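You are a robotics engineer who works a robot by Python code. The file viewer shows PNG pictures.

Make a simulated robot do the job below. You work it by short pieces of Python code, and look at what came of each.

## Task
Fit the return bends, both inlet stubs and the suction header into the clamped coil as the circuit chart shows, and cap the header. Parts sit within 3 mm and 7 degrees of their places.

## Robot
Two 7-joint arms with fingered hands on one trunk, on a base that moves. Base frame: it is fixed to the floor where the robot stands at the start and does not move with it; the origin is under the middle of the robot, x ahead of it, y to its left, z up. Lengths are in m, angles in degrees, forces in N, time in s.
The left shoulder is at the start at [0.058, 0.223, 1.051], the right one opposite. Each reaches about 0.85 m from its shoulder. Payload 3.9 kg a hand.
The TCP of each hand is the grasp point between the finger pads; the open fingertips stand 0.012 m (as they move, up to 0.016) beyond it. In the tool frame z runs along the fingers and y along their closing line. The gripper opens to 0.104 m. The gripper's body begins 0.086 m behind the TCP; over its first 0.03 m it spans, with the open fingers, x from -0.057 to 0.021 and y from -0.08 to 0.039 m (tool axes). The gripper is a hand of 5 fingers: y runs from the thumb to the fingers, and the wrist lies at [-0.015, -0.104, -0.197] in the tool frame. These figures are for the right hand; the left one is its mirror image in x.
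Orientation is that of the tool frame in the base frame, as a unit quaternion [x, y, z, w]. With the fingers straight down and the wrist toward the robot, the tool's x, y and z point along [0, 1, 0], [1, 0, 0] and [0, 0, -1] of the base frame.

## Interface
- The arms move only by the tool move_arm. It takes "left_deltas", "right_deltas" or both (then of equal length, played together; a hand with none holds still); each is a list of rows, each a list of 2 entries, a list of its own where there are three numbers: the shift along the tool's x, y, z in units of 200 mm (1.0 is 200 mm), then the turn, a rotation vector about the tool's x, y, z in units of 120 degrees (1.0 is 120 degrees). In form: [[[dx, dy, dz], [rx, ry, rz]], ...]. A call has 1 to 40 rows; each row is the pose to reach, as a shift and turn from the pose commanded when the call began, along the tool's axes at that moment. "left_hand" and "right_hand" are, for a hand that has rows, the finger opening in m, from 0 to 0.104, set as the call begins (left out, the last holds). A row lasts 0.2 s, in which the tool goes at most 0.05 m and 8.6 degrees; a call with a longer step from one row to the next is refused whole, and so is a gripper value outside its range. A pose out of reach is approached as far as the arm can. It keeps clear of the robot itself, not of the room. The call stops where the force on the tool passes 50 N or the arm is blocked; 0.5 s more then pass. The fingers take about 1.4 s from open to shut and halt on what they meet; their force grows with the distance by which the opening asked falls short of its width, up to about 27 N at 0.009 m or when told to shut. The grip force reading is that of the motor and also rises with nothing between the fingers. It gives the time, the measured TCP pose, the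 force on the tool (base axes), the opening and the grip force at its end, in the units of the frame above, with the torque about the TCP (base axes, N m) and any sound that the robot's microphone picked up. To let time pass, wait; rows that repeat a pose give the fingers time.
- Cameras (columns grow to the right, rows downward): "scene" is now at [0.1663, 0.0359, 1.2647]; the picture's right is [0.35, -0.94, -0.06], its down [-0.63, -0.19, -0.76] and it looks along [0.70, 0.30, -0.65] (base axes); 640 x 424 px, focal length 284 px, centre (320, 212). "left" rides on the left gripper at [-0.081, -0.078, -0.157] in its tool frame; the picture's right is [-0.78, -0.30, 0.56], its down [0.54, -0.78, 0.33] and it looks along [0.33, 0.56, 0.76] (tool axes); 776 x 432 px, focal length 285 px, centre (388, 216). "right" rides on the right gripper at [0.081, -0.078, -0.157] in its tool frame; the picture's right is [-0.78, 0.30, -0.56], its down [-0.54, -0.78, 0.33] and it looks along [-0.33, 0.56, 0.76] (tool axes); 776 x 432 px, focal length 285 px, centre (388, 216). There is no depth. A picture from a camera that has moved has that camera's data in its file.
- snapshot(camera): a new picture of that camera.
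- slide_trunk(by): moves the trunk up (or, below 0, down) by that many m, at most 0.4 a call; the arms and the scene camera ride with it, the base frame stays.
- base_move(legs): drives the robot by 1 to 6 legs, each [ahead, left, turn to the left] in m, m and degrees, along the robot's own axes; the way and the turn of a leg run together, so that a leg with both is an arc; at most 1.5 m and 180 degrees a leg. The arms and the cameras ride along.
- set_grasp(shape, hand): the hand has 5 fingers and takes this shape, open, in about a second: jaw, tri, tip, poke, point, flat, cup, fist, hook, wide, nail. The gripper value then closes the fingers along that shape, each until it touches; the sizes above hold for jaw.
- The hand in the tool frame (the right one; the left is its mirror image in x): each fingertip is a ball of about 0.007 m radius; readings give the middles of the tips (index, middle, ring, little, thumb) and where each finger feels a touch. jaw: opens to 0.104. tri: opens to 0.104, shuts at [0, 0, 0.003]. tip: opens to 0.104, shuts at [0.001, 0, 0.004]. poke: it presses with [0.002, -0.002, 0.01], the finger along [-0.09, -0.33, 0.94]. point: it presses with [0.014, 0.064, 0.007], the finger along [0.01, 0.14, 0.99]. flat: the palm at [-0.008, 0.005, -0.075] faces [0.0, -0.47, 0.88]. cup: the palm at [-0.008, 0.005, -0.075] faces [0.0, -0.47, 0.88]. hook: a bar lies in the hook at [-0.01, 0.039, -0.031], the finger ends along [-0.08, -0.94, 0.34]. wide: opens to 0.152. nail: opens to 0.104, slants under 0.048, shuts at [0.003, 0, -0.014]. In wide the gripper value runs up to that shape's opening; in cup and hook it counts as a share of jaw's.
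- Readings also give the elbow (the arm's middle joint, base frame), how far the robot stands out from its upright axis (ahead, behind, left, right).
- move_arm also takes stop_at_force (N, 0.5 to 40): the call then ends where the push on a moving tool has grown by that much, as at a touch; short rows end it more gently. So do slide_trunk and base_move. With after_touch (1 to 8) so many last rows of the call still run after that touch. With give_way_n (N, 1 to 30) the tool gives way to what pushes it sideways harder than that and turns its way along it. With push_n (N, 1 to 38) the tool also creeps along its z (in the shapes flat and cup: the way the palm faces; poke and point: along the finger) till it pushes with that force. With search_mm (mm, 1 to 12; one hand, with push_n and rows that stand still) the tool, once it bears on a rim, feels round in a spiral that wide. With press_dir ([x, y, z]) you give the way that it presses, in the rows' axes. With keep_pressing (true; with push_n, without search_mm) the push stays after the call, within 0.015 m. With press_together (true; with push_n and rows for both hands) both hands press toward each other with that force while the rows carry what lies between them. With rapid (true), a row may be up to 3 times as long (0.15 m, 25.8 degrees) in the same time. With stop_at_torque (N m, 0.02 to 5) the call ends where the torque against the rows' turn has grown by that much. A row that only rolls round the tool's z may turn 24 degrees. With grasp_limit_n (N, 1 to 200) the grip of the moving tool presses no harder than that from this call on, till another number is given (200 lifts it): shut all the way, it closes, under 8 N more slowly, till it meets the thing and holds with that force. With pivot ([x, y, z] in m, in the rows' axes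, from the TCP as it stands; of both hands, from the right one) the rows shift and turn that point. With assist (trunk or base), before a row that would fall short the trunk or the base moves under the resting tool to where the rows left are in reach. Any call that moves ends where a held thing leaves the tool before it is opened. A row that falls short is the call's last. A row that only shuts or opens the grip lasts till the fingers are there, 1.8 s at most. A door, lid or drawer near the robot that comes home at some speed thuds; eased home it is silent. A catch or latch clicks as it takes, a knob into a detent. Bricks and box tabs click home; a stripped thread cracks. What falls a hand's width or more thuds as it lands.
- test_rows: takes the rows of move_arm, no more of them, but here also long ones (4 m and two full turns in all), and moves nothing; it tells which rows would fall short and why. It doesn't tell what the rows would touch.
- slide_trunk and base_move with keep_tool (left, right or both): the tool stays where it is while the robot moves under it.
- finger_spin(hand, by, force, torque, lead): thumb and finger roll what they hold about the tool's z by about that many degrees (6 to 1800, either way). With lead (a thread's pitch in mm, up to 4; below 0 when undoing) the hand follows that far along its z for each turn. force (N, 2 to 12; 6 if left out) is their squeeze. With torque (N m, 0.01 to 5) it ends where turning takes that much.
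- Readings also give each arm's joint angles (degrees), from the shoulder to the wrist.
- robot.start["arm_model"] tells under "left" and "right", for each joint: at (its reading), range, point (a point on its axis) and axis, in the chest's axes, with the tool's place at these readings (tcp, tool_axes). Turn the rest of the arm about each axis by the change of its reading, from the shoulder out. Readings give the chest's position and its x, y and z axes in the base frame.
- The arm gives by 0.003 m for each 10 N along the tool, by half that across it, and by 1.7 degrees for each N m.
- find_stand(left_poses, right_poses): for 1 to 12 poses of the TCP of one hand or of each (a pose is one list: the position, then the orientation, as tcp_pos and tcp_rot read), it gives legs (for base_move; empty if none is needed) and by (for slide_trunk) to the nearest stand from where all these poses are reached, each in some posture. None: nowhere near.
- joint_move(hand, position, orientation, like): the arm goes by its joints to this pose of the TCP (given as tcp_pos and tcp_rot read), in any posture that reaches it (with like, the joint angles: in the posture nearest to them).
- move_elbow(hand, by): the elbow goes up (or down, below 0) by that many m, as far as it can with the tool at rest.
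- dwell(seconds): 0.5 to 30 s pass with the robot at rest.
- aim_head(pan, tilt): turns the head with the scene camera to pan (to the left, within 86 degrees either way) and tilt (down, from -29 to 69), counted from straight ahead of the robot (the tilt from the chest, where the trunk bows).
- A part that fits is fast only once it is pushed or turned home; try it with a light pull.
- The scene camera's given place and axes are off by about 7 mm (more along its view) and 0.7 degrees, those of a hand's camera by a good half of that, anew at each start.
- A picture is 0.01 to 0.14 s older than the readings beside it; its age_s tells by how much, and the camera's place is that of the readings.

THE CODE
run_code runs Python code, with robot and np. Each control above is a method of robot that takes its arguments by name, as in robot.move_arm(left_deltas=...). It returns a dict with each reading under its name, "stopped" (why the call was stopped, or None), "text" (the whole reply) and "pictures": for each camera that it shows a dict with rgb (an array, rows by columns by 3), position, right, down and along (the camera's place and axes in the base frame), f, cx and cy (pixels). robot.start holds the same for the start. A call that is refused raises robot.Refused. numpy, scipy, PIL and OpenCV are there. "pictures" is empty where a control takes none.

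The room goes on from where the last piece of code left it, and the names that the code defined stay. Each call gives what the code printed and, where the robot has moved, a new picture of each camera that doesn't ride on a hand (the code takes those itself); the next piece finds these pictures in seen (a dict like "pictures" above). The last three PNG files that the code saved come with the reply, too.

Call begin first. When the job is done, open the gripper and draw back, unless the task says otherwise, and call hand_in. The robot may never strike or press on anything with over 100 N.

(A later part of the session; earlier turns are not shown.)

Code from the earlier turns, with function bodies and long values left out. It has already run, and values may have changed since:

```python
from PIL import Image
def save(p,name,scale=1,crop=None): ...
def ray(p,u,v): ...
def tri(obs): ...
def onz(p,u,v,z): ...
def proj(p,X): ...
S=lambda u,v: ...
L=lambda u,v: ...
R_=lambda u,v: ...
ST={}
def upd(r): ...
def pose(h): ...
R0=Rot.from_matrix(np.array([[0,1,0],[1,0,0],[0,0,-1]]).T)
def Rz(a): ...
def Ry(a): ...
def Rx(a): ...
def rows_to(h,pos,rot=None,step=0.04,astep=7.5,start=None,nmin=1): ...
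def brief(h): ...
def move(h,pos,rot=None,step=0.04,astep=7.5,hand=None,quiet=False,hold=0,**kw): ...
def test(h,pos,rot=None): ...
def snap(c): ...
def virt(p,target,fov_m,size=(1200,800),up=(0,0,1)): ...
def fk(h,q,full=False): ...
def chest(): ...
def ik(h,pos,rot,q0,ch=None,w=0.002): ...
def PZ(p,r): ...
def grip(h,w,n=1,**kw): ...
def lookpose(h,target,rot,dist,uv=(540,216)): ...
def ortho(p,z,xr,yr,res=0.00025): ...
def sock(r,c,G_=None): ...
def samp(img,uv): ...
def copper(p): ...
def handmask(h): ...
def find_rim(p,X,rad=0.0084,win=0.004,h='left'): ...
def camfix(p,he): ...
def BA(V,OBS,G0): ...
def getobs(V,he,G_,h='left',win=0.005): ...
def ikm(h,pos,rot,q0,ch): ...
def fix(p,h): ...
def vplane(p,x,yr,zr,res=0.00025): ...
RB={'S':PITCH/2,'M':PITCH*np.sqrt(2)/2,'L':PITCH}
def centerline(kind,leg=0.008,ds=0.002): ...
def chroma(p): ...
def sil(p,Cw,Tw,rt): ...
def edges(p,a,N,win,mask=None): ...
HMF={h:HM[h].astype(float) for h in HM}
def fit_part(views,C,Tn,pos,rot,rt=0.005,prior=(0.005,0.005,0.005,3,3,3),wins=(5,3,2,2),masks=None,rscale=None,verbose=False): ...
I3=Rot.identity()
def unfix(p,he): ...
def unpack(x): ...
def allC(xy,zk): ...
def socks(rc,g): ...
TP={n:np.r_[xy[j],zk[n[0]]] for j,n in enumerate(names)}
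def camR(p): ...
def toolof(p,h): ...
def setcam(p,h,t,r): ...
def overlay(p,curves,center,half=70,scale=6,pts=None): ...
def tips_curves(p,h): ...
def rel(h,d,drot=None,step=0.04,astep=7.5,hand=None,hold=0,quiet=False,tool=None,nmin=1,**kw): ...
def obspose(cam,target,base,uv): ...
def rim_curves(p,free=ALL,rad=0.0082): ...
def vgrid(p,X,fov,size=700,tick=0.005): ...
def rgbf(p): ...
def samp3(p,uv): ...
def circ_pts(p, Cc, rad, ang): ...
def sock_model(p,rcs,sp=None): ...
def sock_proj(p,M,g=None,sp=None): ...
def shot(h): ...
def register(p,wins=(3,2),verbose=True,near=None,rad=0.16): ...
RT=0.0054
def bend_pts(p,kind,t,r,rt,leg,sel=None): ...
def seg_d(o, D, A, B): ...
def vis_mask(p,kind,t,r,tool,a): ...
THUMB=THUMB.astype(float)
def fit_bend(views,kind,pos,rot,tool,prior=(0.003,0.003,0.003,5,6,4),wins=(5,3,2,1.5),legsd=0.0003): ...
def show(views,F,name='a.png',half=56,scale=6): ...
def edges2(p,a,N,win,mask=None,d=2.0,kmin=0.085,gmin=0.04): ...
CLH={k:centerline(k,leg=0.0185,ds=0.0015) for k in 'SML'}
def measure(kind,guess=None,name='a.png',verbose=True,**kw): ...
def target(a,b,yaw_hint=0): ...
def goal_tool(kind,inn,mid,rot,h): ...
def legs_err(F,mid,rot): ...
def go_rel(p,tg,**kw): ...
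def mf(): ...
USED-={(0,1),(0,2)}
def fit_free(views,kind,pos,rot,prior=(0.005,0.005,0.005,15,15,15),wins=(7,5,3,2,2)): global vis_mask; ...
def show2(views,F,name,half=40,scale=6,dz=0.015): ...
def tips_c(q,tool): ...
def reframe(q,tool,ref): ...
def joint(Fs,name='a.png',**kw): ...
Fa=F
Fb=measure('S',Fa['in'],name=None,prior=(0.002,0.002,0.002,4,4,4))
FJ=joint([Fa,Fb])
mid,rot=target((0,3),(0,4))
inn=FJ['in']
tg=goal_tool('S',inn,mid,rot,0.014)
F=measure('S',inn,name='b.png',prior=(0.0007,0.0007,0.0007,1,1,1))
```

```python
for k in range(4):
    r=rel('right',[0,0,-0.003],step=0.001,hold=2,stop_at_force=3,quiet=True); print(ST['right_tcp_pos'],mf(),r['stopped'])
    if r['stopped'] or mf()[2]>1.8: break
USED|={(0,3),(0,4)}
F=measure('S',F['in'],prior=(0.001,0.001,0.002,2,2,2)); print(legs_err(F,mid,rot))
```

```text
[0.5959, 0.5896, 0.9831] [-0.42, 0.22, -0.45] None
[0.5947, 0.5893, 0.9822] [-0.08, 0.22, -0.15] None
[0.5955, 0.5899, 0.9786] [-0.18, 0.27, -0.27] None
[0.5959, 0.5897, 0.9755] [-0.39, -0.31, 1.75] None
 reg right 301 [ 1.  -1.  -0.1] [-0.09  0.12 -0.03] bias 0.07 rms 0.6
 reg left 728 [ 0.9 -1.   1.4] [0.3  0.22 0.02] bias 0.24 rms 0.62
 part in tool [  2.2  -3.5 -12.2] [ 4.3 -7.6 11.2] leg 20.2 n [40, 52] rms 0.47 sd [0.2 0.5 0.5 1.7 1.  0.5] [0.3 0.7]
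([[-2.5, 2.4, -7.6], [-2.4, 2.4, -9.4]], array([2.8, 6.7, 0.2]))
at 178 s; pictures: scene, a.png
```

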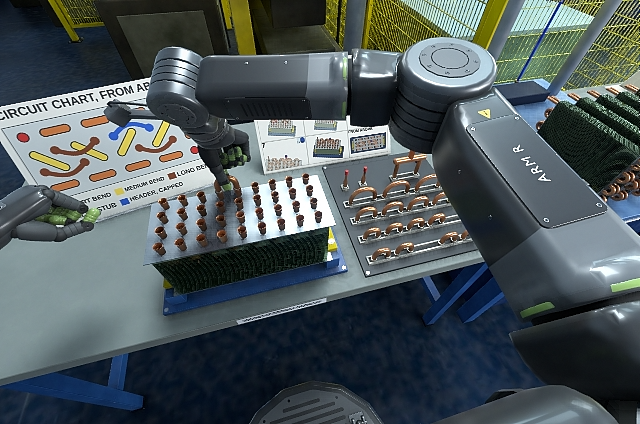

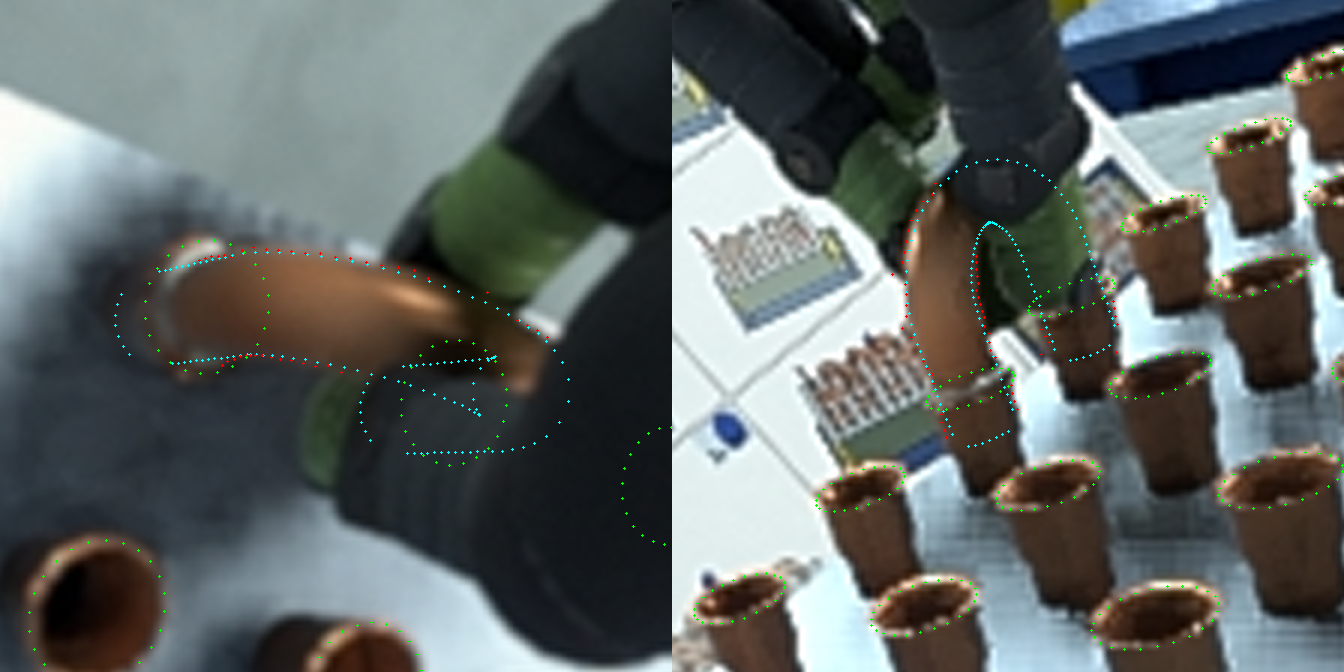

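```python
grip('right',0.012); grip('right',0.030,n=2); print(ST['right_fingertips'],mf())
p=register(shot('right')); pl=register(shot('left')); a0=[virt(p,mid+[0,0,0.015],0.09,(500,500),up=(1,0,0))['rgb'],virt(pl,mid+[0,0,0.015],0.09,(500,500))['rgb']]
t,r=p['tool']; apex=mid+[0,0,0.0295]; print(r.inv().apply(apex-t))
save(np.hstack(a0),'a.png')
```

```text
[[-0.0001, 0.0219, 0.0049], [-0.0089, -0.0035, -0.0464], [-0.0249, -0.0072, -0.0561], [-0.0366, -0.0092, -0.0613], [0.0005, -0.0224, 0.0033]] [0.33, -0.17, 0.16]
 reg right 298 [ 1.  -1.  -0.1] [-0.11  0.08 -0.04] bias 0.1 rms 0.61
 reg left 701 [ 0.9 -1.1  1.4] [0.32 0.22 0.  ] bias 0.27 rms 0.6
[ 0.0012 -0.0055 -0.0129]
at 180 s; pictures: scene, a.png
```

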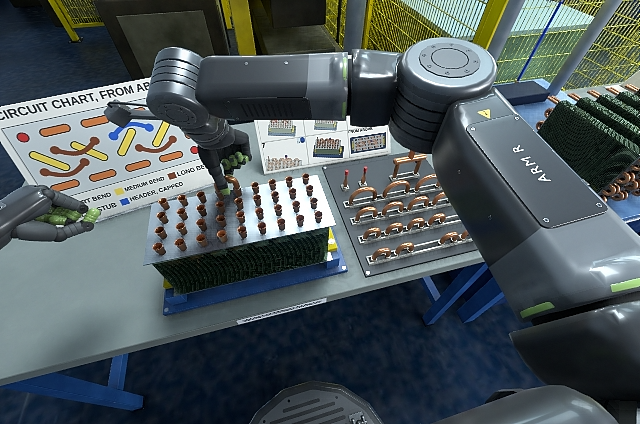

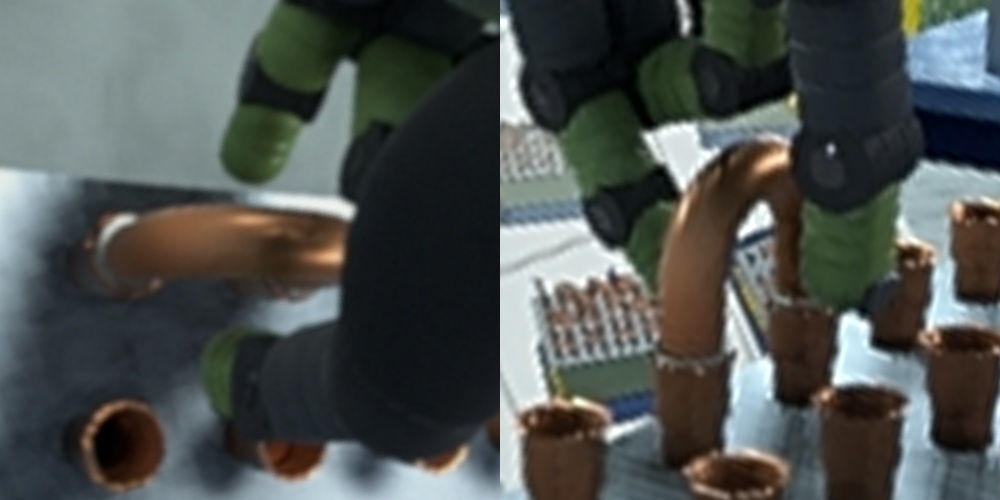

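```python
rel('right',[0,0,0.04],step=0.008)
move('right',[0.55,0.53,1.04],R0)
p=register(shot('right')); pl=register(shot('left'))
FS=fit_free([p,pl],'S',mid+[0,0,0.0295],rot,prior=(0.002,0.002,0.002,2,3,2),wins=(3,2,2)); print((FS['pos']-mid)*1000,FS['rot'].as_rotvec(degrees=True),FS['sd'])
save(np.hstack([virt(p,mid+[0,0,0.01],0.08,(700,700))['rgb'],vgrid(pl,mid+[0,0,0.01],0.08)]),'a.png')
```

```text
right t 181.6 pos [0.5965, 0.5892, 1.0163] rot [ -2.1  14.3 -10.5] F [0.4, 0.0, 0.5] w 0.0279 g 0.1 j [103.3, 4.6, -92.5, 75.9, 77.6, -90.4, 80.4] stop None
right t 182.7 pos [0.5482, 0.5298, 1.0395] rot [ 0.6 -0.1  0.2] F [-0.1, -0.3, -0.2] w 0.0279 g 0.1 j [107.3, 22.8, -93.1, 109.4, 66.7, -85.6, 88.3] stop None
 reg right 342 [-0.2 -0.9 -0.1] [ 0.02 -0.03  0.03] bias -0.15 rms 0.55
 reg left 641 [ 0.9 -1.4  1.6] [ 0.33  0.19 -0.03] bias 0.21 rms 0.57
[-0.3671 -0.13   29.4437] [ 0.307  -0.2646  0.106 ] [0.1538 0.4592 0.1805 1.4962 0.661  0.3384]
at 183 s; pictures: scene, a.png
```

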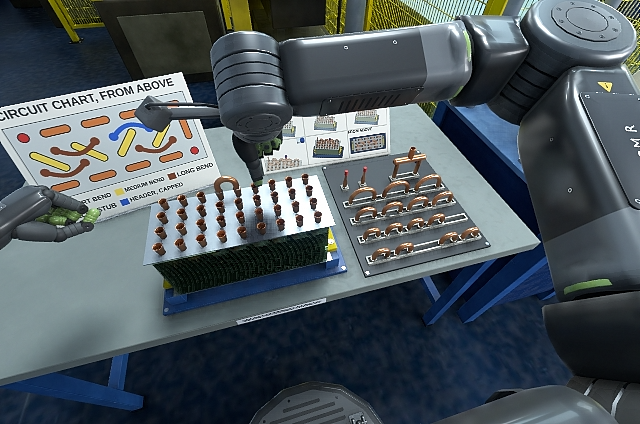

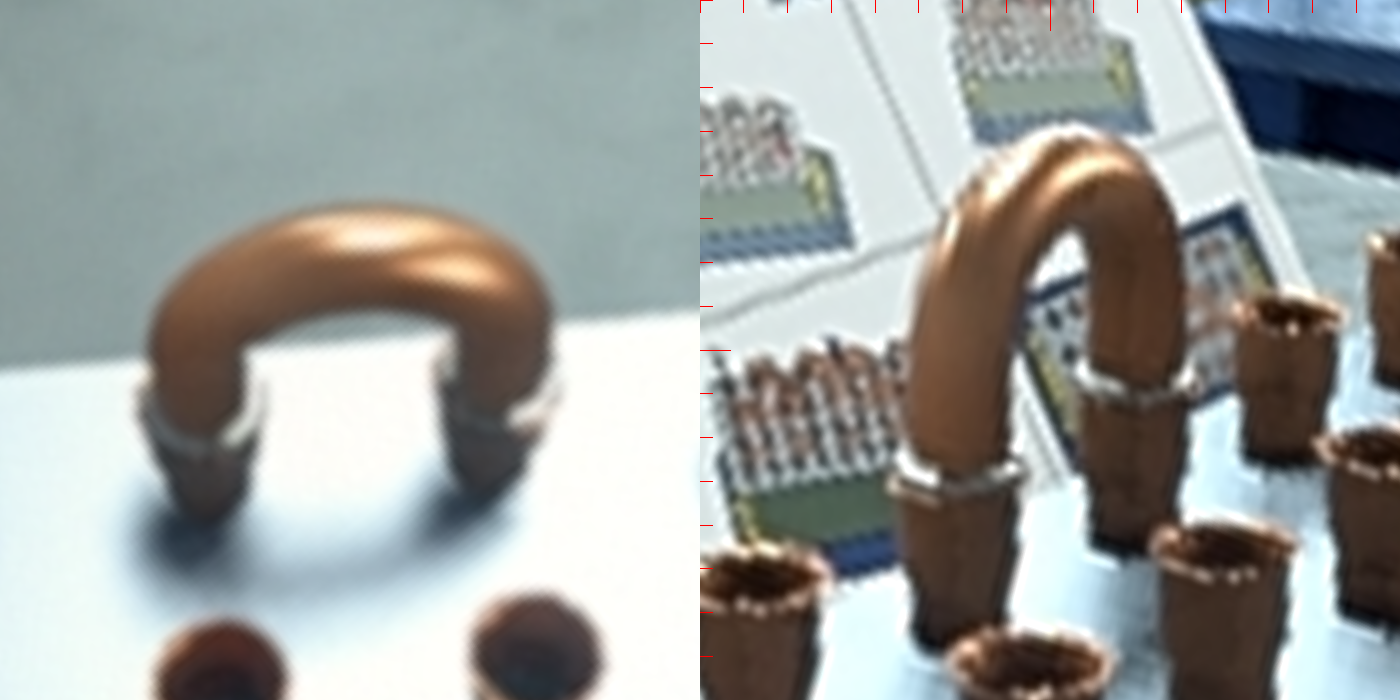

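```python
grip('right',0.0,grasp_limit_n=20); print(ST['right_fingertips'])
apex=FS['pos']
ft=np.array(ST['right_fingertips']); ym=(ft[0,1]+ft[4,1])/2
move('right',apex+[-ym,0,0.035],R0)
p=register(shot('right')); go_rel(p,(apex+[-ym,0,0.019],R0),step=0.005)
for k in range(8):
    r=rel('right',[0,0,-0.002],step=0.001,hold=2,stop_at_force=8,quiet=True); print(ST['right_tcp_pos'],mf(),ST['right_gripper_width'],r['stopped'],[l for l in r['text'].split('\n') if 'sound' in l])
    if r['stopped'] or mf()[2]>13: break
pl=register(shot('left')); a0=vgrid(pl,mid+[0,0,0.01],0.08)
rel('right',[0,0,0.04],step=0.008)
pl=register(shot('left')); p=register(shot('right'))
FS=fit_free([p,pl],'S',mid+[0,0,0.0295],rot,prior=(0.002,0.002,0.002,2,3,2),wins=(3,2,2)); print((FS['pos']-mid)*1000,FS['rot'].as_rotvec(degrees=True),FS['sd'])
save(np.hstack([a0,vgrid(pl,mid+[0,0,0.01],0.08)]),'a.png')
```

```text
[[0.0021, 0.0028, 0.0037], [-0.0091, -0.0039, -0.0506], [-0.0251, -0.0069, -0.0574], [-0.0365, -0.0081, -0.064], [-0.0013, -0.0068, 0.003]]
right t 185.2 pos [0.5986, 0.5902, 1.0257] rot [-0.2  0.   0.2] F [0.9, 0.2, 0.4] w 0.0 g 19.7 j [105.3, 10.5, -94.9, 91.5, 65.5, -81.9, 83.9] stop None
 reg right 371 [-0.3  0.4 -1. ] [-0.34 -0.12 -0.03] bias -0.15 rms 0.61
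right t 186.4 pos [0.5974, 0.5915, 1.0081] rot [ 0.3 -0.2  0. ] F [-0.3, -0.2, 1.0] w 0.0 g 20.2 j [103.4, 10.7, -95.8, 92.6, 63.1, -80.8, 85.8] stop None
[0.5958, 0.592, 1.006] [0.27, -0.02, 1.38] 0.0 None []
[0.5964, 0.5921, 1.0044] [0.44, 1.05, 4.26] 0.0 None []
[0.5964, 0.5922, 1.0039] [0.3, 1.23, 7.53] 0.0 None []
[0.5952, 0.5923, 1.0041] [-0.1, 0.61, 8.71] 0.0 None []
[0.5952, 0.5926, 1.0038] [0.36, 0.05, 12.22] 0.0 None []
[0.5951, 0.5925, 1.0037] [0.11, 0.39, 16.07] 0.0 None []
 reg left 676 [ 0.7 -1.4  1.4] [ 0.31  0.27 -0.11] bias 0.24 rms 0.55
right t 195.2 pos [0.5972, 0.5917, 1.0346] rot [ 0.4 -0.4  0. ] F [0.0, 0.0, -0.1] w 0.0 g 20.4 j [106.0, 10.7, -94.2, 91.7, 66.1, -82.2, 83.9] stop None
 reg left 685 [ 1.2 -1.   1.6] [ 0.31  0.18 -0.06] bias 0.25 rms 0.57
 reg right 341 [ 0.5  0.  -0.7] [-0.25  0.02  0.01] bias -0.21 rms 0.61
[ 0.0558  0.1636 29.2221] [-0.6851  0.168   0.9871] [0.1668 0.48   0.2446 1.6983 0.8762 0.2952]
at 196 s; pictures: scene, a.png
```

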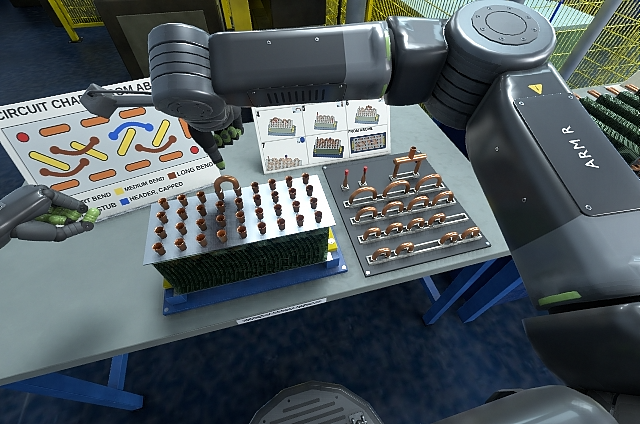

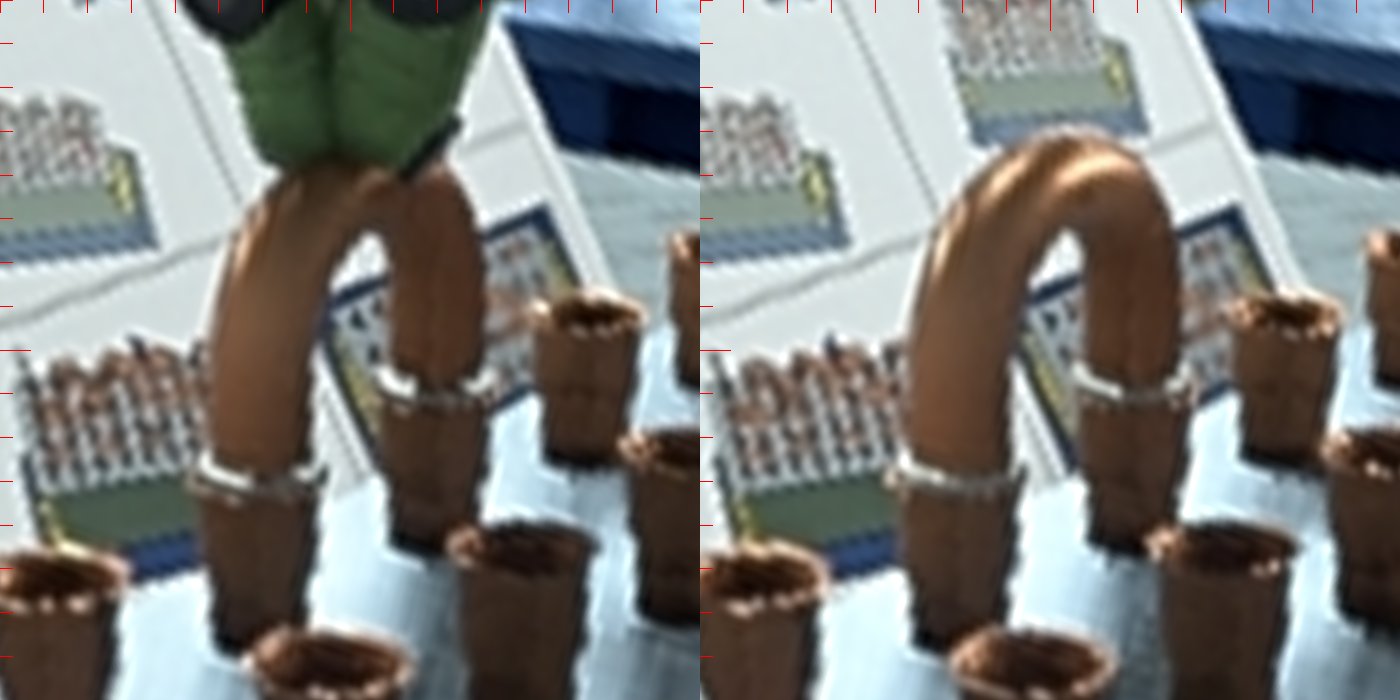

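```python
def chroma(p):
    if 'k2' not in p:
        a=p['rgb'].astype(float); s=a.sum(-1)+120
        p['k2']=np.minimum((a[...,0]-a[...,2]+0.5*(a[...,0]-a[...,1]))/s,3.2*(a[...,0]-a[...,1])/s)
    return p['k2']
def fit_tray(p,kind,pos):
    R=RB[kind]; C,Tn=centerline(kind,leg=0.004,ds=0.0015); sel=C[:,1]>-0.3*R
    m=THUMB if True else None
    F=fit_part([p],C[sel],Tn[sel],pos,I3,rt=0.0056,prior=(0.003,0.003,0.0002,0.2,0.2,0.2),masks=[THUMB],wins=(5,3,2))
    return F
def pick(nm,zt=0.0037,force=10,shape='tri',yaw=0):
    kind=nm[0]; P0=TP[nm]; t,r=pose('right')
    if t[1]>0.33:
        if t[2]<1.06: move('right',[t[0],t[1],1.075],quiet=True)
        move('right',[0.52,0.27,1.07],R0,quiet=True)
    if ST['right_shape']!=shape: upd(robot.set_grasp(shape=shape,hand='right'))
    move('right',P0+[0,0,0.075],R0,hand=0.027,quiet=True)
    move('right',P0+[0,0,0.028],R0,step=0.02,quiet=True)
    p=shot('right'); F=fit_tray(p,kind,P0); d=F['pos']-P0; print(nm,'seen',np.round(d*1000,1),F['n'],round(F['rms'],2))
    assert np.linalg.norm(d)<0.004 and F['n'][0]>12
    P1=P0+d*0.6; P1[2]=P0[2]; goal=P1+[0.0007,0,zt]
    go_rel(p,(goal+[0,0,0.006],R0),step=0.006,quiet=True)
    p=shot('right'); e=p['tool'][0]-goal
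    go_rel(p,(goal,R0),step=0.002,quiet=True,hold=1)
    for k in range(3):
        p=shot('right'); e=p['tool'][0]-goal; print(' at grasp',np.round(e*1000,1))
        if abs(e[2])<0.0007 and abs(e[0])<0.0013 and abs(e[1])<0.0015: break
        rel('right',-e*0.7,quiet=True,hold=1)
    grip('right',0.0,grasp_limit_n=force)
    tc=ST.get('right_touch'); print(' w',ST['right_gripper_width'],'touch',tc,'F',mf())
    assert 0.003<ST['right_gripper_width']<0.013
    r=rel('right',[0,0,0.025],step=0.005,quiet=True); assert not r['stopped']
    print(' lifted w',ST['right_gripper_width'],ST.get('right_touch'))
def to_station(kind,yaw=-10):
    t,r=pose('right'); zs=1.045+RB[kind]+0.002
    r=move('right',[min(t[0],0.56),min(t[1],0.25),zs+0.015],R0,step=0.03,quiet=True); assert not r['stopped']
    r=move('right',[0.54,0.65,zs],Rz(yaw)*R0,step=0.035,quiet=True,hold=1); assert not r['stopped']
    return measure(kind,verbose=False,prior=(0.002,0.002,0.002,4,5,4))
move('right',[0.56,0.5,1.075],R0)
pick('S3'); F=to_station('S')
```

```text
right t 199.2 pos [0.5595, 0.5005, 1.0735] rot [ 0.1  0.1 -0.1] F [1.0, 0.8, 0.1] w 0.0 g 20.3 j [109.4, 26.9, -90.9, 108.2, 69.9, -86.2, 82.3] stop None
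S3 seen [ 0.3 -1.9  0. ] [39] 0.47
 at grasp [-1.5 -0.9 -0. ]
 at grasp [ 0.6  0.5 -0.1]
 w 0.0073 touch [[0.0095, 0.0044, 0.004], [-0.0077, 0.0043, 0.0047], None, None, [0.0001, -0.0066, 0.003]] F [-0.16, -0.29, 0.23]
 lifted w 0.0064 [[0.0082, 0.0046, 0.0042], [-0.008, 0.0051, 0.0038], None, None, [0.0007, -0.0072, 0.0029]]
 part in tool [-0.1 -1.2  3.9] [ 0.2  4.  -2.3] leg 20.8 n [33, 91] rms 0.48 sd [0.2 0.3 0.2 0.5 0.6 0.3] [0.2 0.5]
at 219 s; pictures: scene, a.png
```

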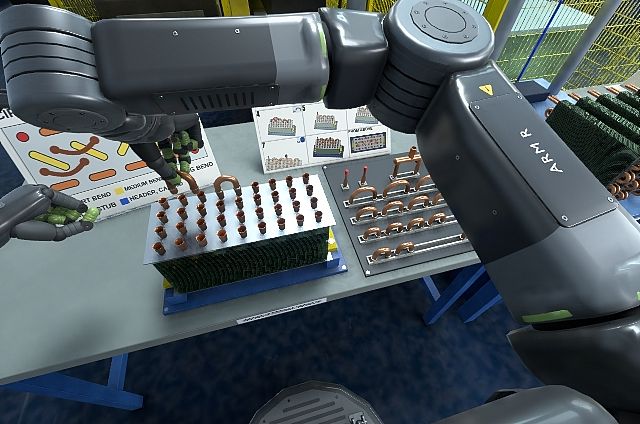

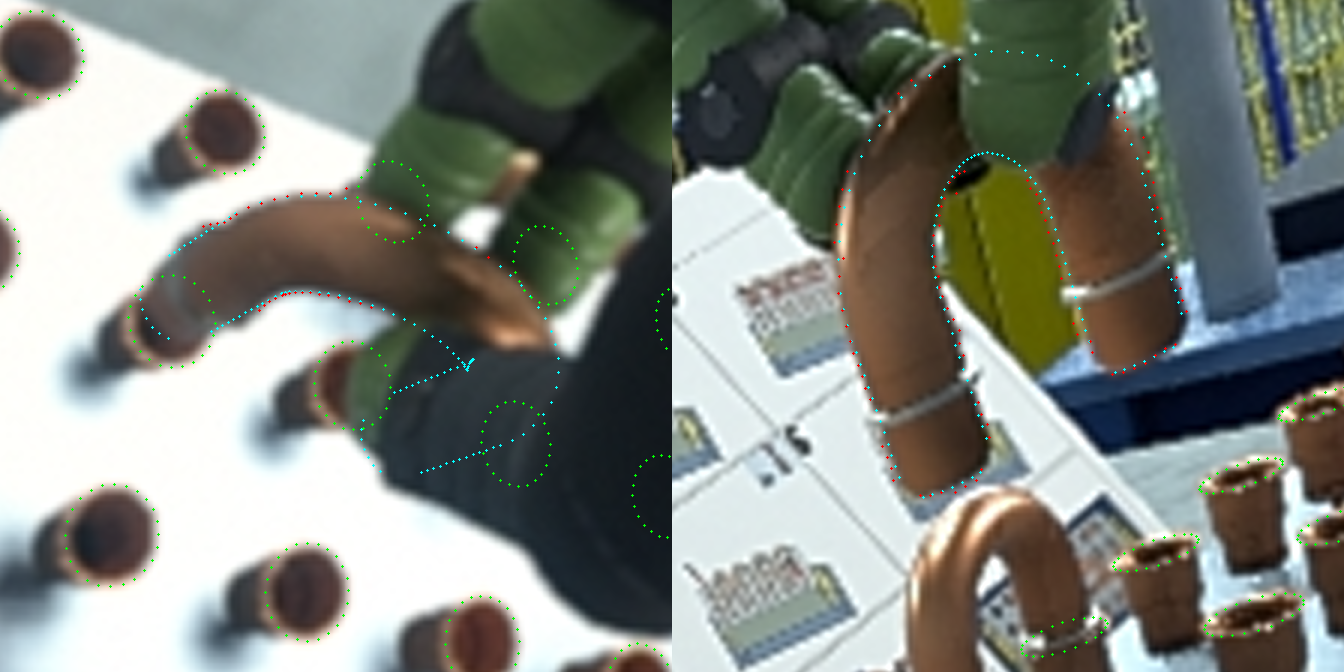

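```python
HTOP=[0.036]
def approach(F,a,b,yh=0):
    kind=F['kind']; mid,rot=target(a,b,yh); inn=F['in']
    tg=goal_tool(kind,inn,mid,rot,HTOP[0]+0.018); s=test('right',*tg).split('\n')[0]; assert 'every' in s,s
    r=go_rel(F['views'][0],tg,step=0.03,quiet=True); assert not r['stopped']
    p=register(shot('right'),verbose=False)
    r=go_rel(p,goal_tool(kind,inn,mid,rot,0.016),step=0.01,quiet=True,hold=1); assert not r['stopped']
    F1=measure(kind,inn,verbose=False,prior=(0.0006,0.0006,0.0007,0.8,1.2,1.5),wins=(3,2,1.5)); print(legs_err(F1,mid,rot))
    go_rel(F1['views'][0],goal_tool(kind,F1['in'],mid,rot,0.005),step=0.004,hold=1,quiet=True)
    for k in range(3):
        F2=measure(kind,F1['in'],name='b.png',verbose=False,prior=(0.0004,0.0004,0.0004,0.5,0.6,0.7),wins=(2,1.5)); e=legs_err(F2,mid,rot); print(e)
        m=np.mean(e[0],0)
        if np.abs(np.array(e[0])[:,:2]).max()<1.0 or k==2: break
        rel('right',[-0.0007*m[0],-0.0007*m[1],0],quiet=True,hold=1)
    F2['tgt']=(a,b,mid,rot); F2['err']=np.array(e[0])
    return F2
F2=approach(F,(0,7),(0,8))
```

```text
part in tool [-0.  -1.2  5.3] [-0.7  3.3 -3.6] leg 20.5 n [34, 74] rms 0.35 sd [0.2 0.3 0.3 0.6 0.5 0.3] [0.3 0.4]
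([[0.9, 0.6, 14.6], [-0.0, 0.6, 15.3]], array([-1.1, -0.9, -1.4]))
 part in tool [-0.2 -1.2  5.2] [-0.7  2.7 -3.6] leg 19.9 n [34, 54] rms 0.28 sd [0.2 0.2 0.2 0.4 0.5 0.3] [0.3 0.5]
([[0.9, -1.0, 5.8], [0.7, -1.0, 5.7]], array([ 0.2, -0.7, -0.3]))
 part in tool [-0.2 -1.2  5.2] [-0.6  2.7 -3.5] leg 20.0 n [34, 53] rms 0.29 sd [0.2 0.2 0.2 0.5 0.5 0.3] [0.3 0.4]
([[0.4, -0.6, 5.7], [0.3, -0.6, 5.5]], array([ 0.3, -0.7, -0.2]))
at 224 s; pictures: scene, a.png, b.png
```

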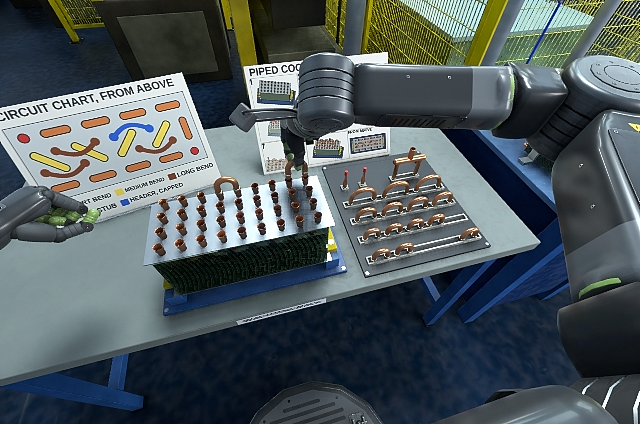

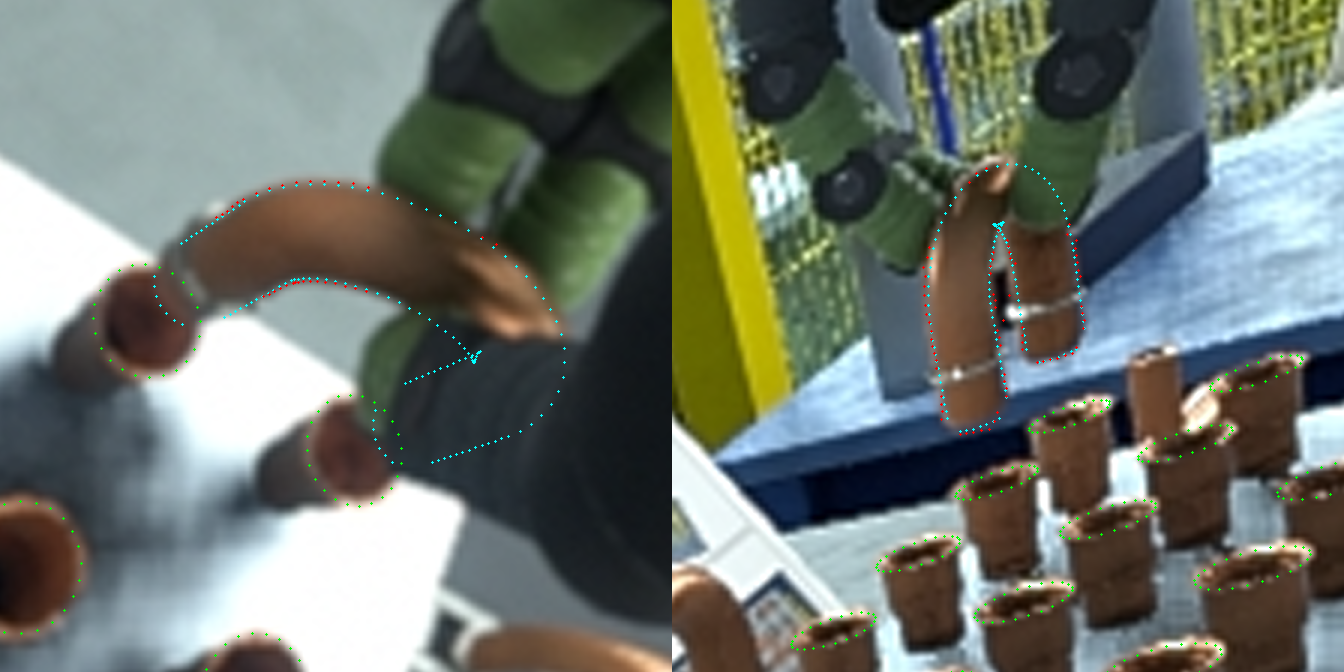

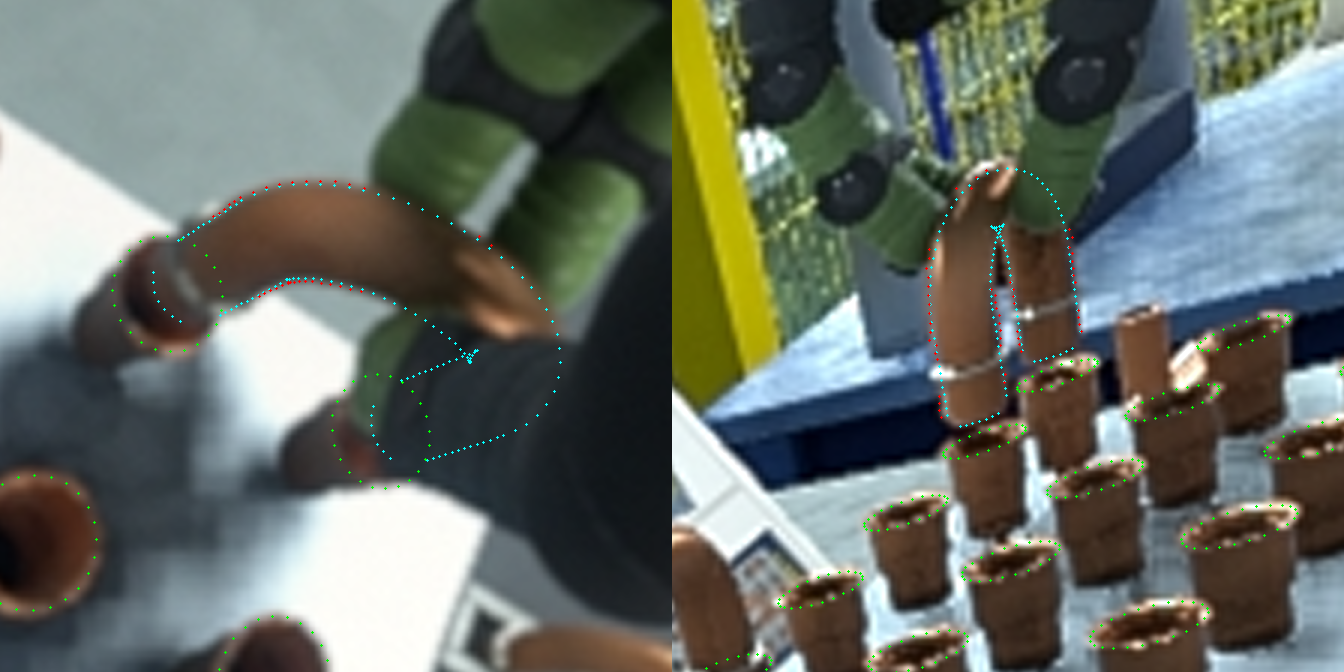

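```python
PLACED={}
def insert(F2,depth=0.0078):
    a,b,mid,rot=F2['tgt']; e=F2['err'].mean(0)/1000; z0=F2['views'][0]['read'][0][2]
    r=rel('right',[-0.6*e[0],-0.6*e[1],-(e[2]+0.003)],step=0.0012,hold=2,stop_at_force=3,quiet=True); f1=mf()
    if not r['stopped'] and f1[2]<2:
        r=rel('right',[0,0,-(depth-0.003)],step=0.001,hold=2,stop_at_force=3,quiet=True)
    p=shot('right'); d=e[2]-(z0-p['read'][0][2])
    print(' leg ends at',round(d*1000,1),'F',f1,mf(),r['stopped'],ST.get('right_touch'))
    return d
def release(F2,w=0.024):
    a,b,mid,rot=F2['tgt']; kind=F2['kind']
    grip('right',w,n=3); USED.update({a,b})
    rel('right',[0,0,0.03],step=0.008,quiet=True)
    p=register(shot('right'),verbose=False); pl=register(shot('left'),verbose=False)
    zt=RB[kind]+0.012
    FS=fit_free([p,pl],kind,mid+[0,0,zt],rot,prior=(0.002,0.002,0.002,1.5,3,1.5),wins=(3,2,2)); print(' SEAT',np.round((FS['pos']-mid-[0,0,zt])*1000,1),np.round((FS['rot']*rot.inv()).as_rotvec(degrees=True),1),FS['n'],np.round(FS['sd'],1))
    PLACED[(a,b)]=kind
    save(np.hstack([virt(p,mid+[0,0,0.012],0.09,(500,500),up=(1,0,0))['rgb'],virt(pl,mid+[0,0,0.012],0.09,(500,500))['rgb']]),'c.png')
d=insert(F2)
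if d<-0.0055: release(F2)
```

```text
leg ends at -8.0 F [-0.33, 0.21, 0.13] [0.21, 0.14, 0.16] None [[0.0074, 0.0044, 0.0038], [-0.0074, 0.0034, 0.0038], None, None, [0.0003, -0.0085, 0.0025]]
 SEAT [ 0.3  0.4 -0.2] [-5.4 -1.4 -1.7] [43, 81] [0.2 0.8 0.3 2.2 0.9 0.5]
at 231 s; pictures: scene, c.png
```

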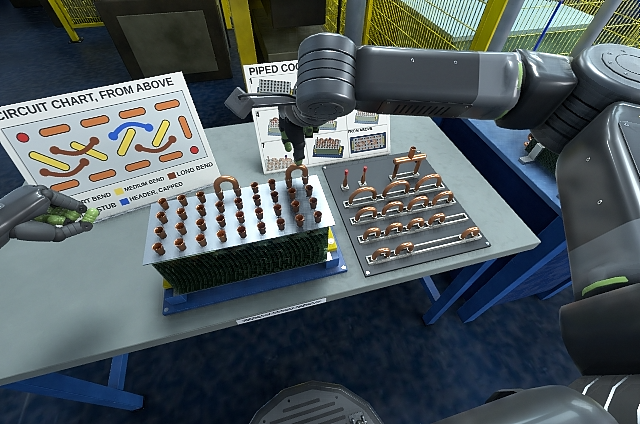

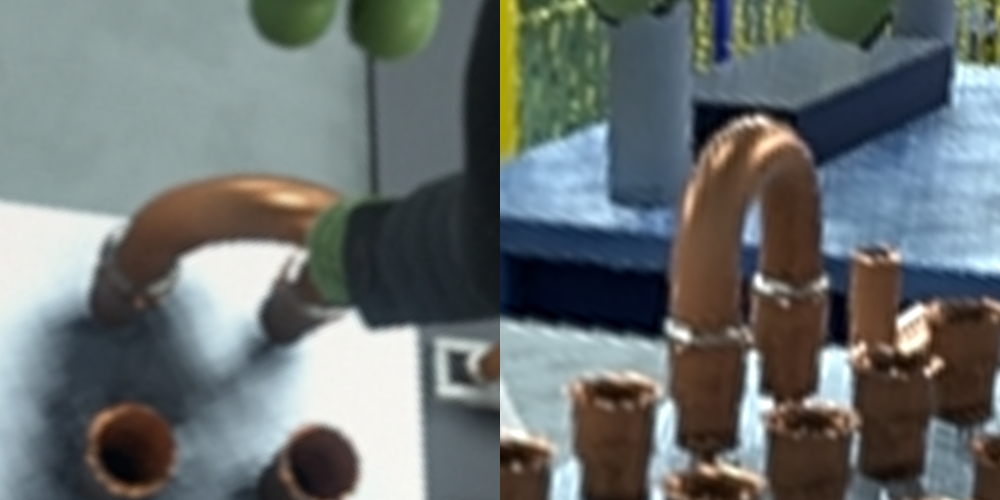

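```python
def fit_free(views,kind,pos,rot,prior=(0.005,0.005,0.005,15,15,15),wins=(7,5,3,2,2)):
    global vis_mask
    old=vis_mask
    def vm(p,kind,t,r,tool,a):
        R=RB[kind]; C,Tn=CLH[kind]; n=len(C)
        Cl=np.r_[C,C,np.tile([0,-R,-R-0.022],(7,1)),np.tile([0,R,-R-0.022],(7,1))]; Cw=t+r.apply(Cl)
        uvC=proj(p,Cw[:n]); rp=RT*p['f']/((Cw[:n]-p['position'])@p['along']); far=np.linalg.norm(Cl[:,None]-C[None],axis=-1)>0.014
        ok=~((np.linalg.norm(a[:,None]-uvC[None],axis=-1)<rp[None]+1.5)&far).any(1)
        if p['h'] in HMF: ok&=samp(HMF[p['h']],a)<0.5
        ok&=Cl[:,2]>-R-(0.008 if p['h']=='left' else 0.002)
        return ok
    vis_mask=vm
    try: return fit_bend(views,kind,pos,rot,None,prior=prior,wins=wins)
    finally: vis_mask=old
def cycle(nm,a,b,yh=0,**kw):
    global F,F2
    pick(nm,**kw); F=to_station(nm[0])
    assert F['rms']<0.7 and abs(F['in'][0][2]-0.004)<0.003 and np.abs((R0*F['in'][1]).as_rotvec(degrees=True)).max()<10
    F2=approach(F,a,b,yh)
    assert np.abs(F2['err'][:,:2]).max()<1.4
    d=insert(F2)
    assert d<-0.0055
    release(F2)
cycle('S4',(0,5),(0,6))
```

```text
S4 seen [-1.1 -1.8  0. ] [35] 0.44
 at grasp [ 1.4  0.8 -0.2]
 at grasp [-1.4  0.2 -0.1]
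 at grasp [ 0.5  0.1 -0.9]
 w 0.009 touch [[0.0089, 0.0075, 0.0034], [-0.0079, 0.0075, 0.0042], None, None, [0.0, -0.0051, 0.0018]] F [0.23, -0.22, 0.17]
 lifted w 0.008 [[0.0093, 0.0069, 0.0023], [-0.0072, 0.0066, 0.0033], None, None, [0.0002, -0.0055, 0.0016]]
 part in tool [2.  0.7 3.6] [ 2.2  6.9 -0.4] leg 21.0 n [32, 92] rms 0.43 sd [0.1 0.3 0.1 0.5 0.5 0.3] [0.1 0.5]
 part in tool [1.2 1.6 5.3] [ 2.   7.  -1.4] leg 20.1 n [35, 84] rms 0.37 sd [0.2 0.3 0.2 0.5 0.5 0.4] [0.3 0.5]
([[2.9, -1.0, 14.6], [2.3, -1.0, 14.7]], array([-0.2, -0.1, -1.1]))
 part in tool [1.2 1.7 5.1] [ 1.6  6.6 -2.8] leg 19.7 n [34, 79] rms 0.36 sd [0.2 0.2 0.2 0.4 0.4 0.4] [0.3 0.4]
([[1.0, -0.4, 6.0], [0.0, -0.4, 6.3]], array([-0.5, -0.3, -1.6]))
 part in tool [1.3 1.7 5.1] [ 1.7  6.6 -2.6] leg 19.7 n [34, 72] rms 0.34 sd [0.2 0.2 0.2 0.5 0.4 0.3] [0.3 0.4]
([[0.6, -0.0, 5.8], [-0.2, -0.0, 6.1]], array([-0.5, -0.2, -1.4]))
 leg ends at -7.8 F [1.04, 0.3, -0.37] [-0.26, 0.32, -0.13] None [[0.0082, 0.0076, 0.003], [-0.0093, 0.0065, 0.0041], None, None, [-0.0001, -0.0051, 0.0026]]
 SEAT [ 0.5  0.  -0.7] [-0.3  0.1 -0.5] [45, 68] [0.2 0.5 0.3 1.3 0.7 0.4]
at 264 s; pictures: scene, a.png, b.png, c.png
```

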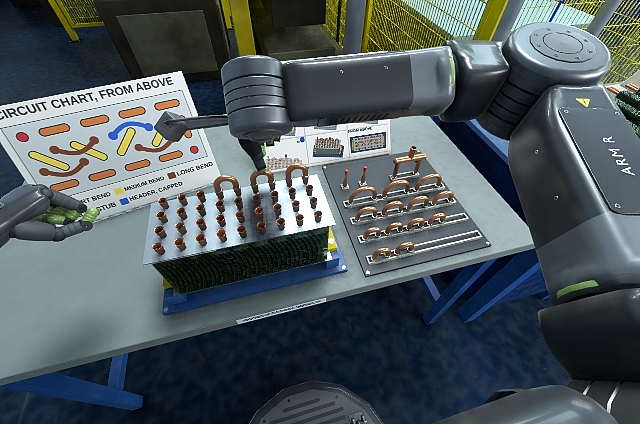

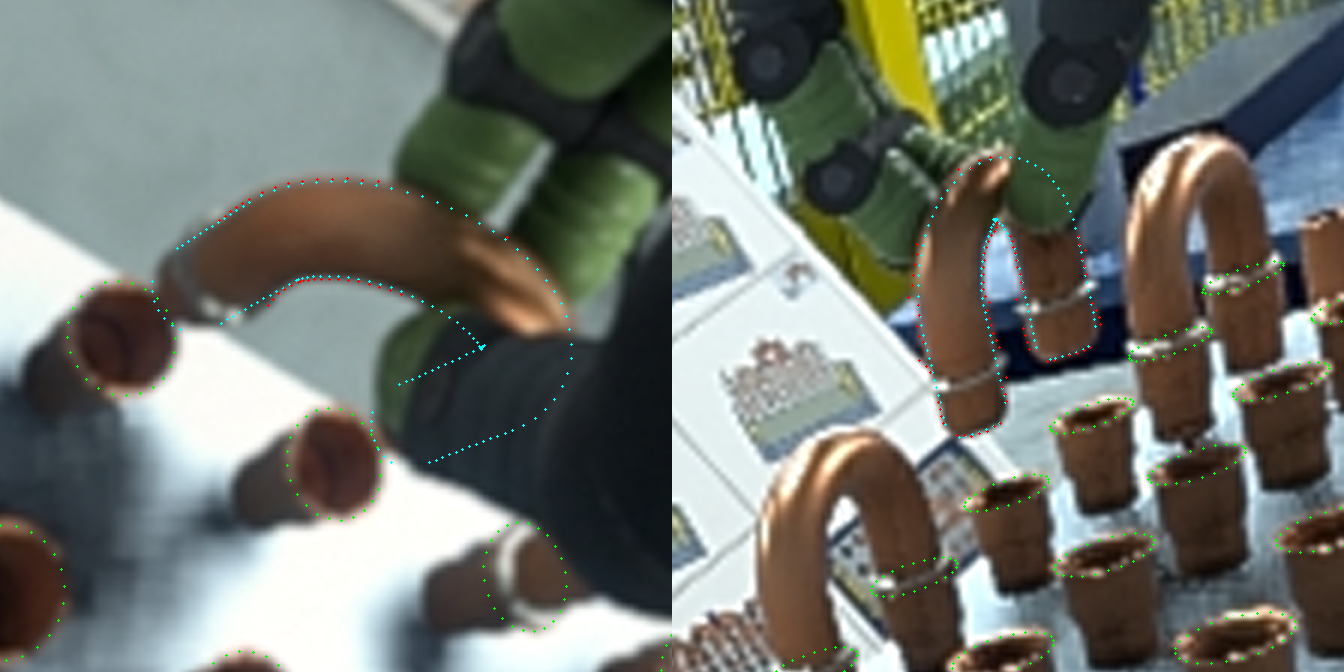

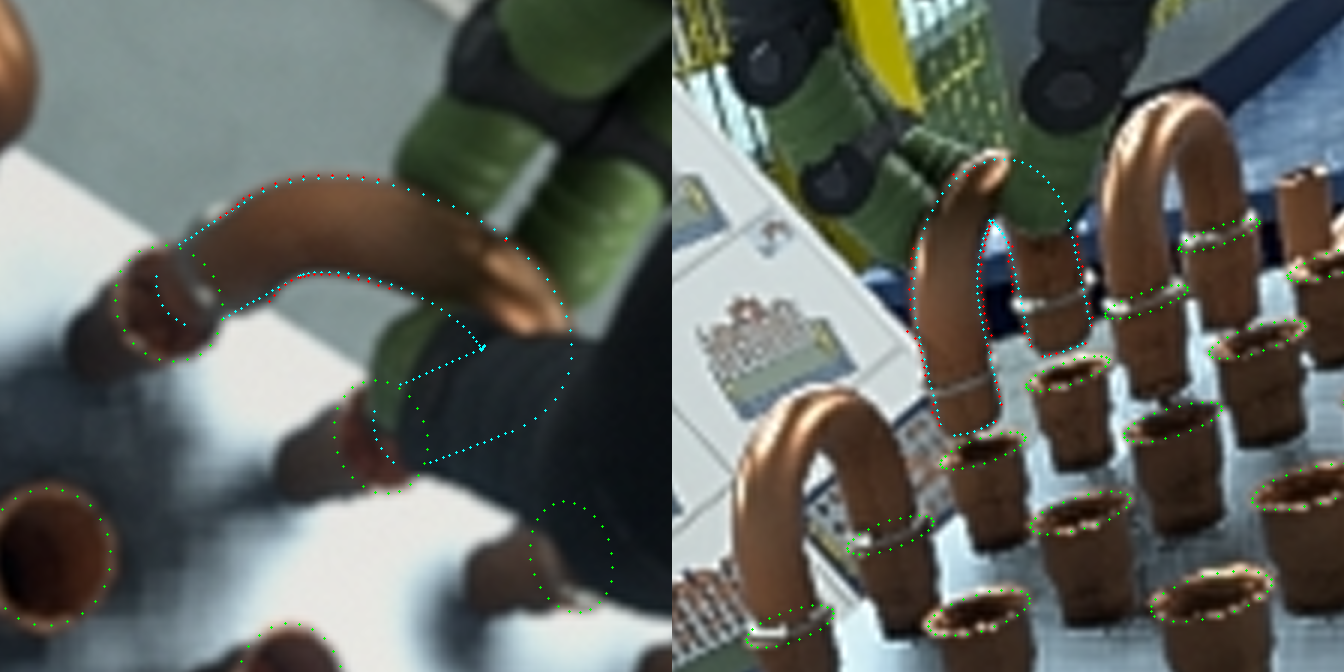

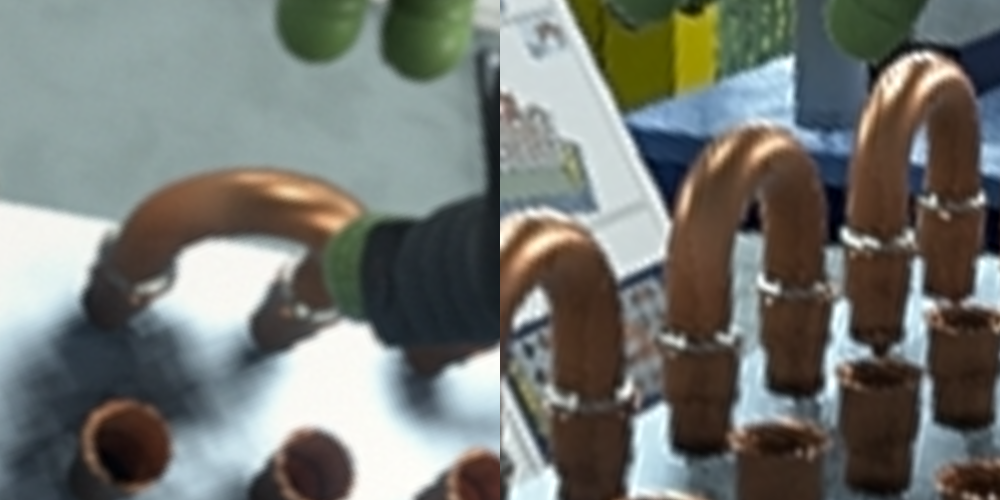

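```python
import os
def combine(names=('a.png','b.png','c.png'),out='z.png',h=400):
    ims=[Image.open(n) for n in names if os.path.exists(n)]; ims=[i.resize((int(i.width*h/i.height),h),Image.LANCZOS) for i in ims]
    rows=[np.array(i) for i in ims]
    while len(rows)%2: rows.append(rows[0]*0)
    w=max(r.shape[1] for r in rows); rows=[np.pad(r,((0,0),(0,w-r.shape[1]),(0,0))) for r in rows]
    for n in names:
        if os.path.exists(n): os.remove(n)
    save(np.vstack([np.hstack(rows[i:i+2]) for i in range(0,len(rows),2)]),out)
_ft=fit_tray
def fit_tray(p,kind,pos):
    F=_ft(p,kind,pos); F['pos']=F['pos']+[0,0.001,0]; return F
pick('S8'); F=to_station('S')
F2=approach(F,(1,8),(2,8),90); brief('right'); combine(('a.png','b.png'))
```

```text
S8 seen [-1.1 -0.2 -0. ] [36] 0.46
 at grasp [ 0.1 -1.1  0.9]
 at grasp [ 0.2 -0.6  0.7]
 at grasp [-1.2  0.1 -0.5]
 w 0.007 touch [[0.0093, 0.007, 0.0046], [-0.0084, 0.0073, 0.004], None, None, [-0.0003, -0.0052, 0.0025]] F [0.2, -0.01, 0.14]
 lifted w 0.0063 [[0.0078, 0.0069, 0.0033], [-0.0079, 0.0062, 0.0037], None, None, [-0.0001, -0.0046, 0.0031]]
 part in tool [0.1 0.5 3.7] [-2.5  2.1 -0.3] leg 20.2 n [33, 74] rms 0.48 sd [0.2 0.4 0.3 1.6 1.1 0.4] [0.2 0.6]
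 part in tool [-0.8  1.2  5.3] [-0.4  4.2 -2.1] leg 20.8 n [30, 67] rms 0.28 sd [0.3 0.4 0.5 1.  0.5 0.6] [0.3 0.2]
([[-2.5, -1.9, 13.8], [-2.6, -3.1, 12.3]], array([-2.5,  2.4, -1.8]))
 part in tool [-0.8  0.9  4.4] [ 0.2  4.6 -1.9] leg 20.1 n [31, 62] rms 0.33 sd [0.2 0.2 0.3 0.6 0.4 0.4] [0.3 0.2]
([[-0.3, -0.3, 5.8], [-0.3, -0.4, 5.4]], array([-0.4,  0.7, -0. ]))
right t 288.9 pos [0.5408, 0.4326, 1.0066] rot [ 4.  -3.3 91.9] F [-0.5, 0.3, -0.5] w 0.006 g 10.4 j [80.5, 43.4, -68.4, 93.9, 111.1, -73.5, -44.6] stop None
at 289 s; pictures: scene, z.png
```

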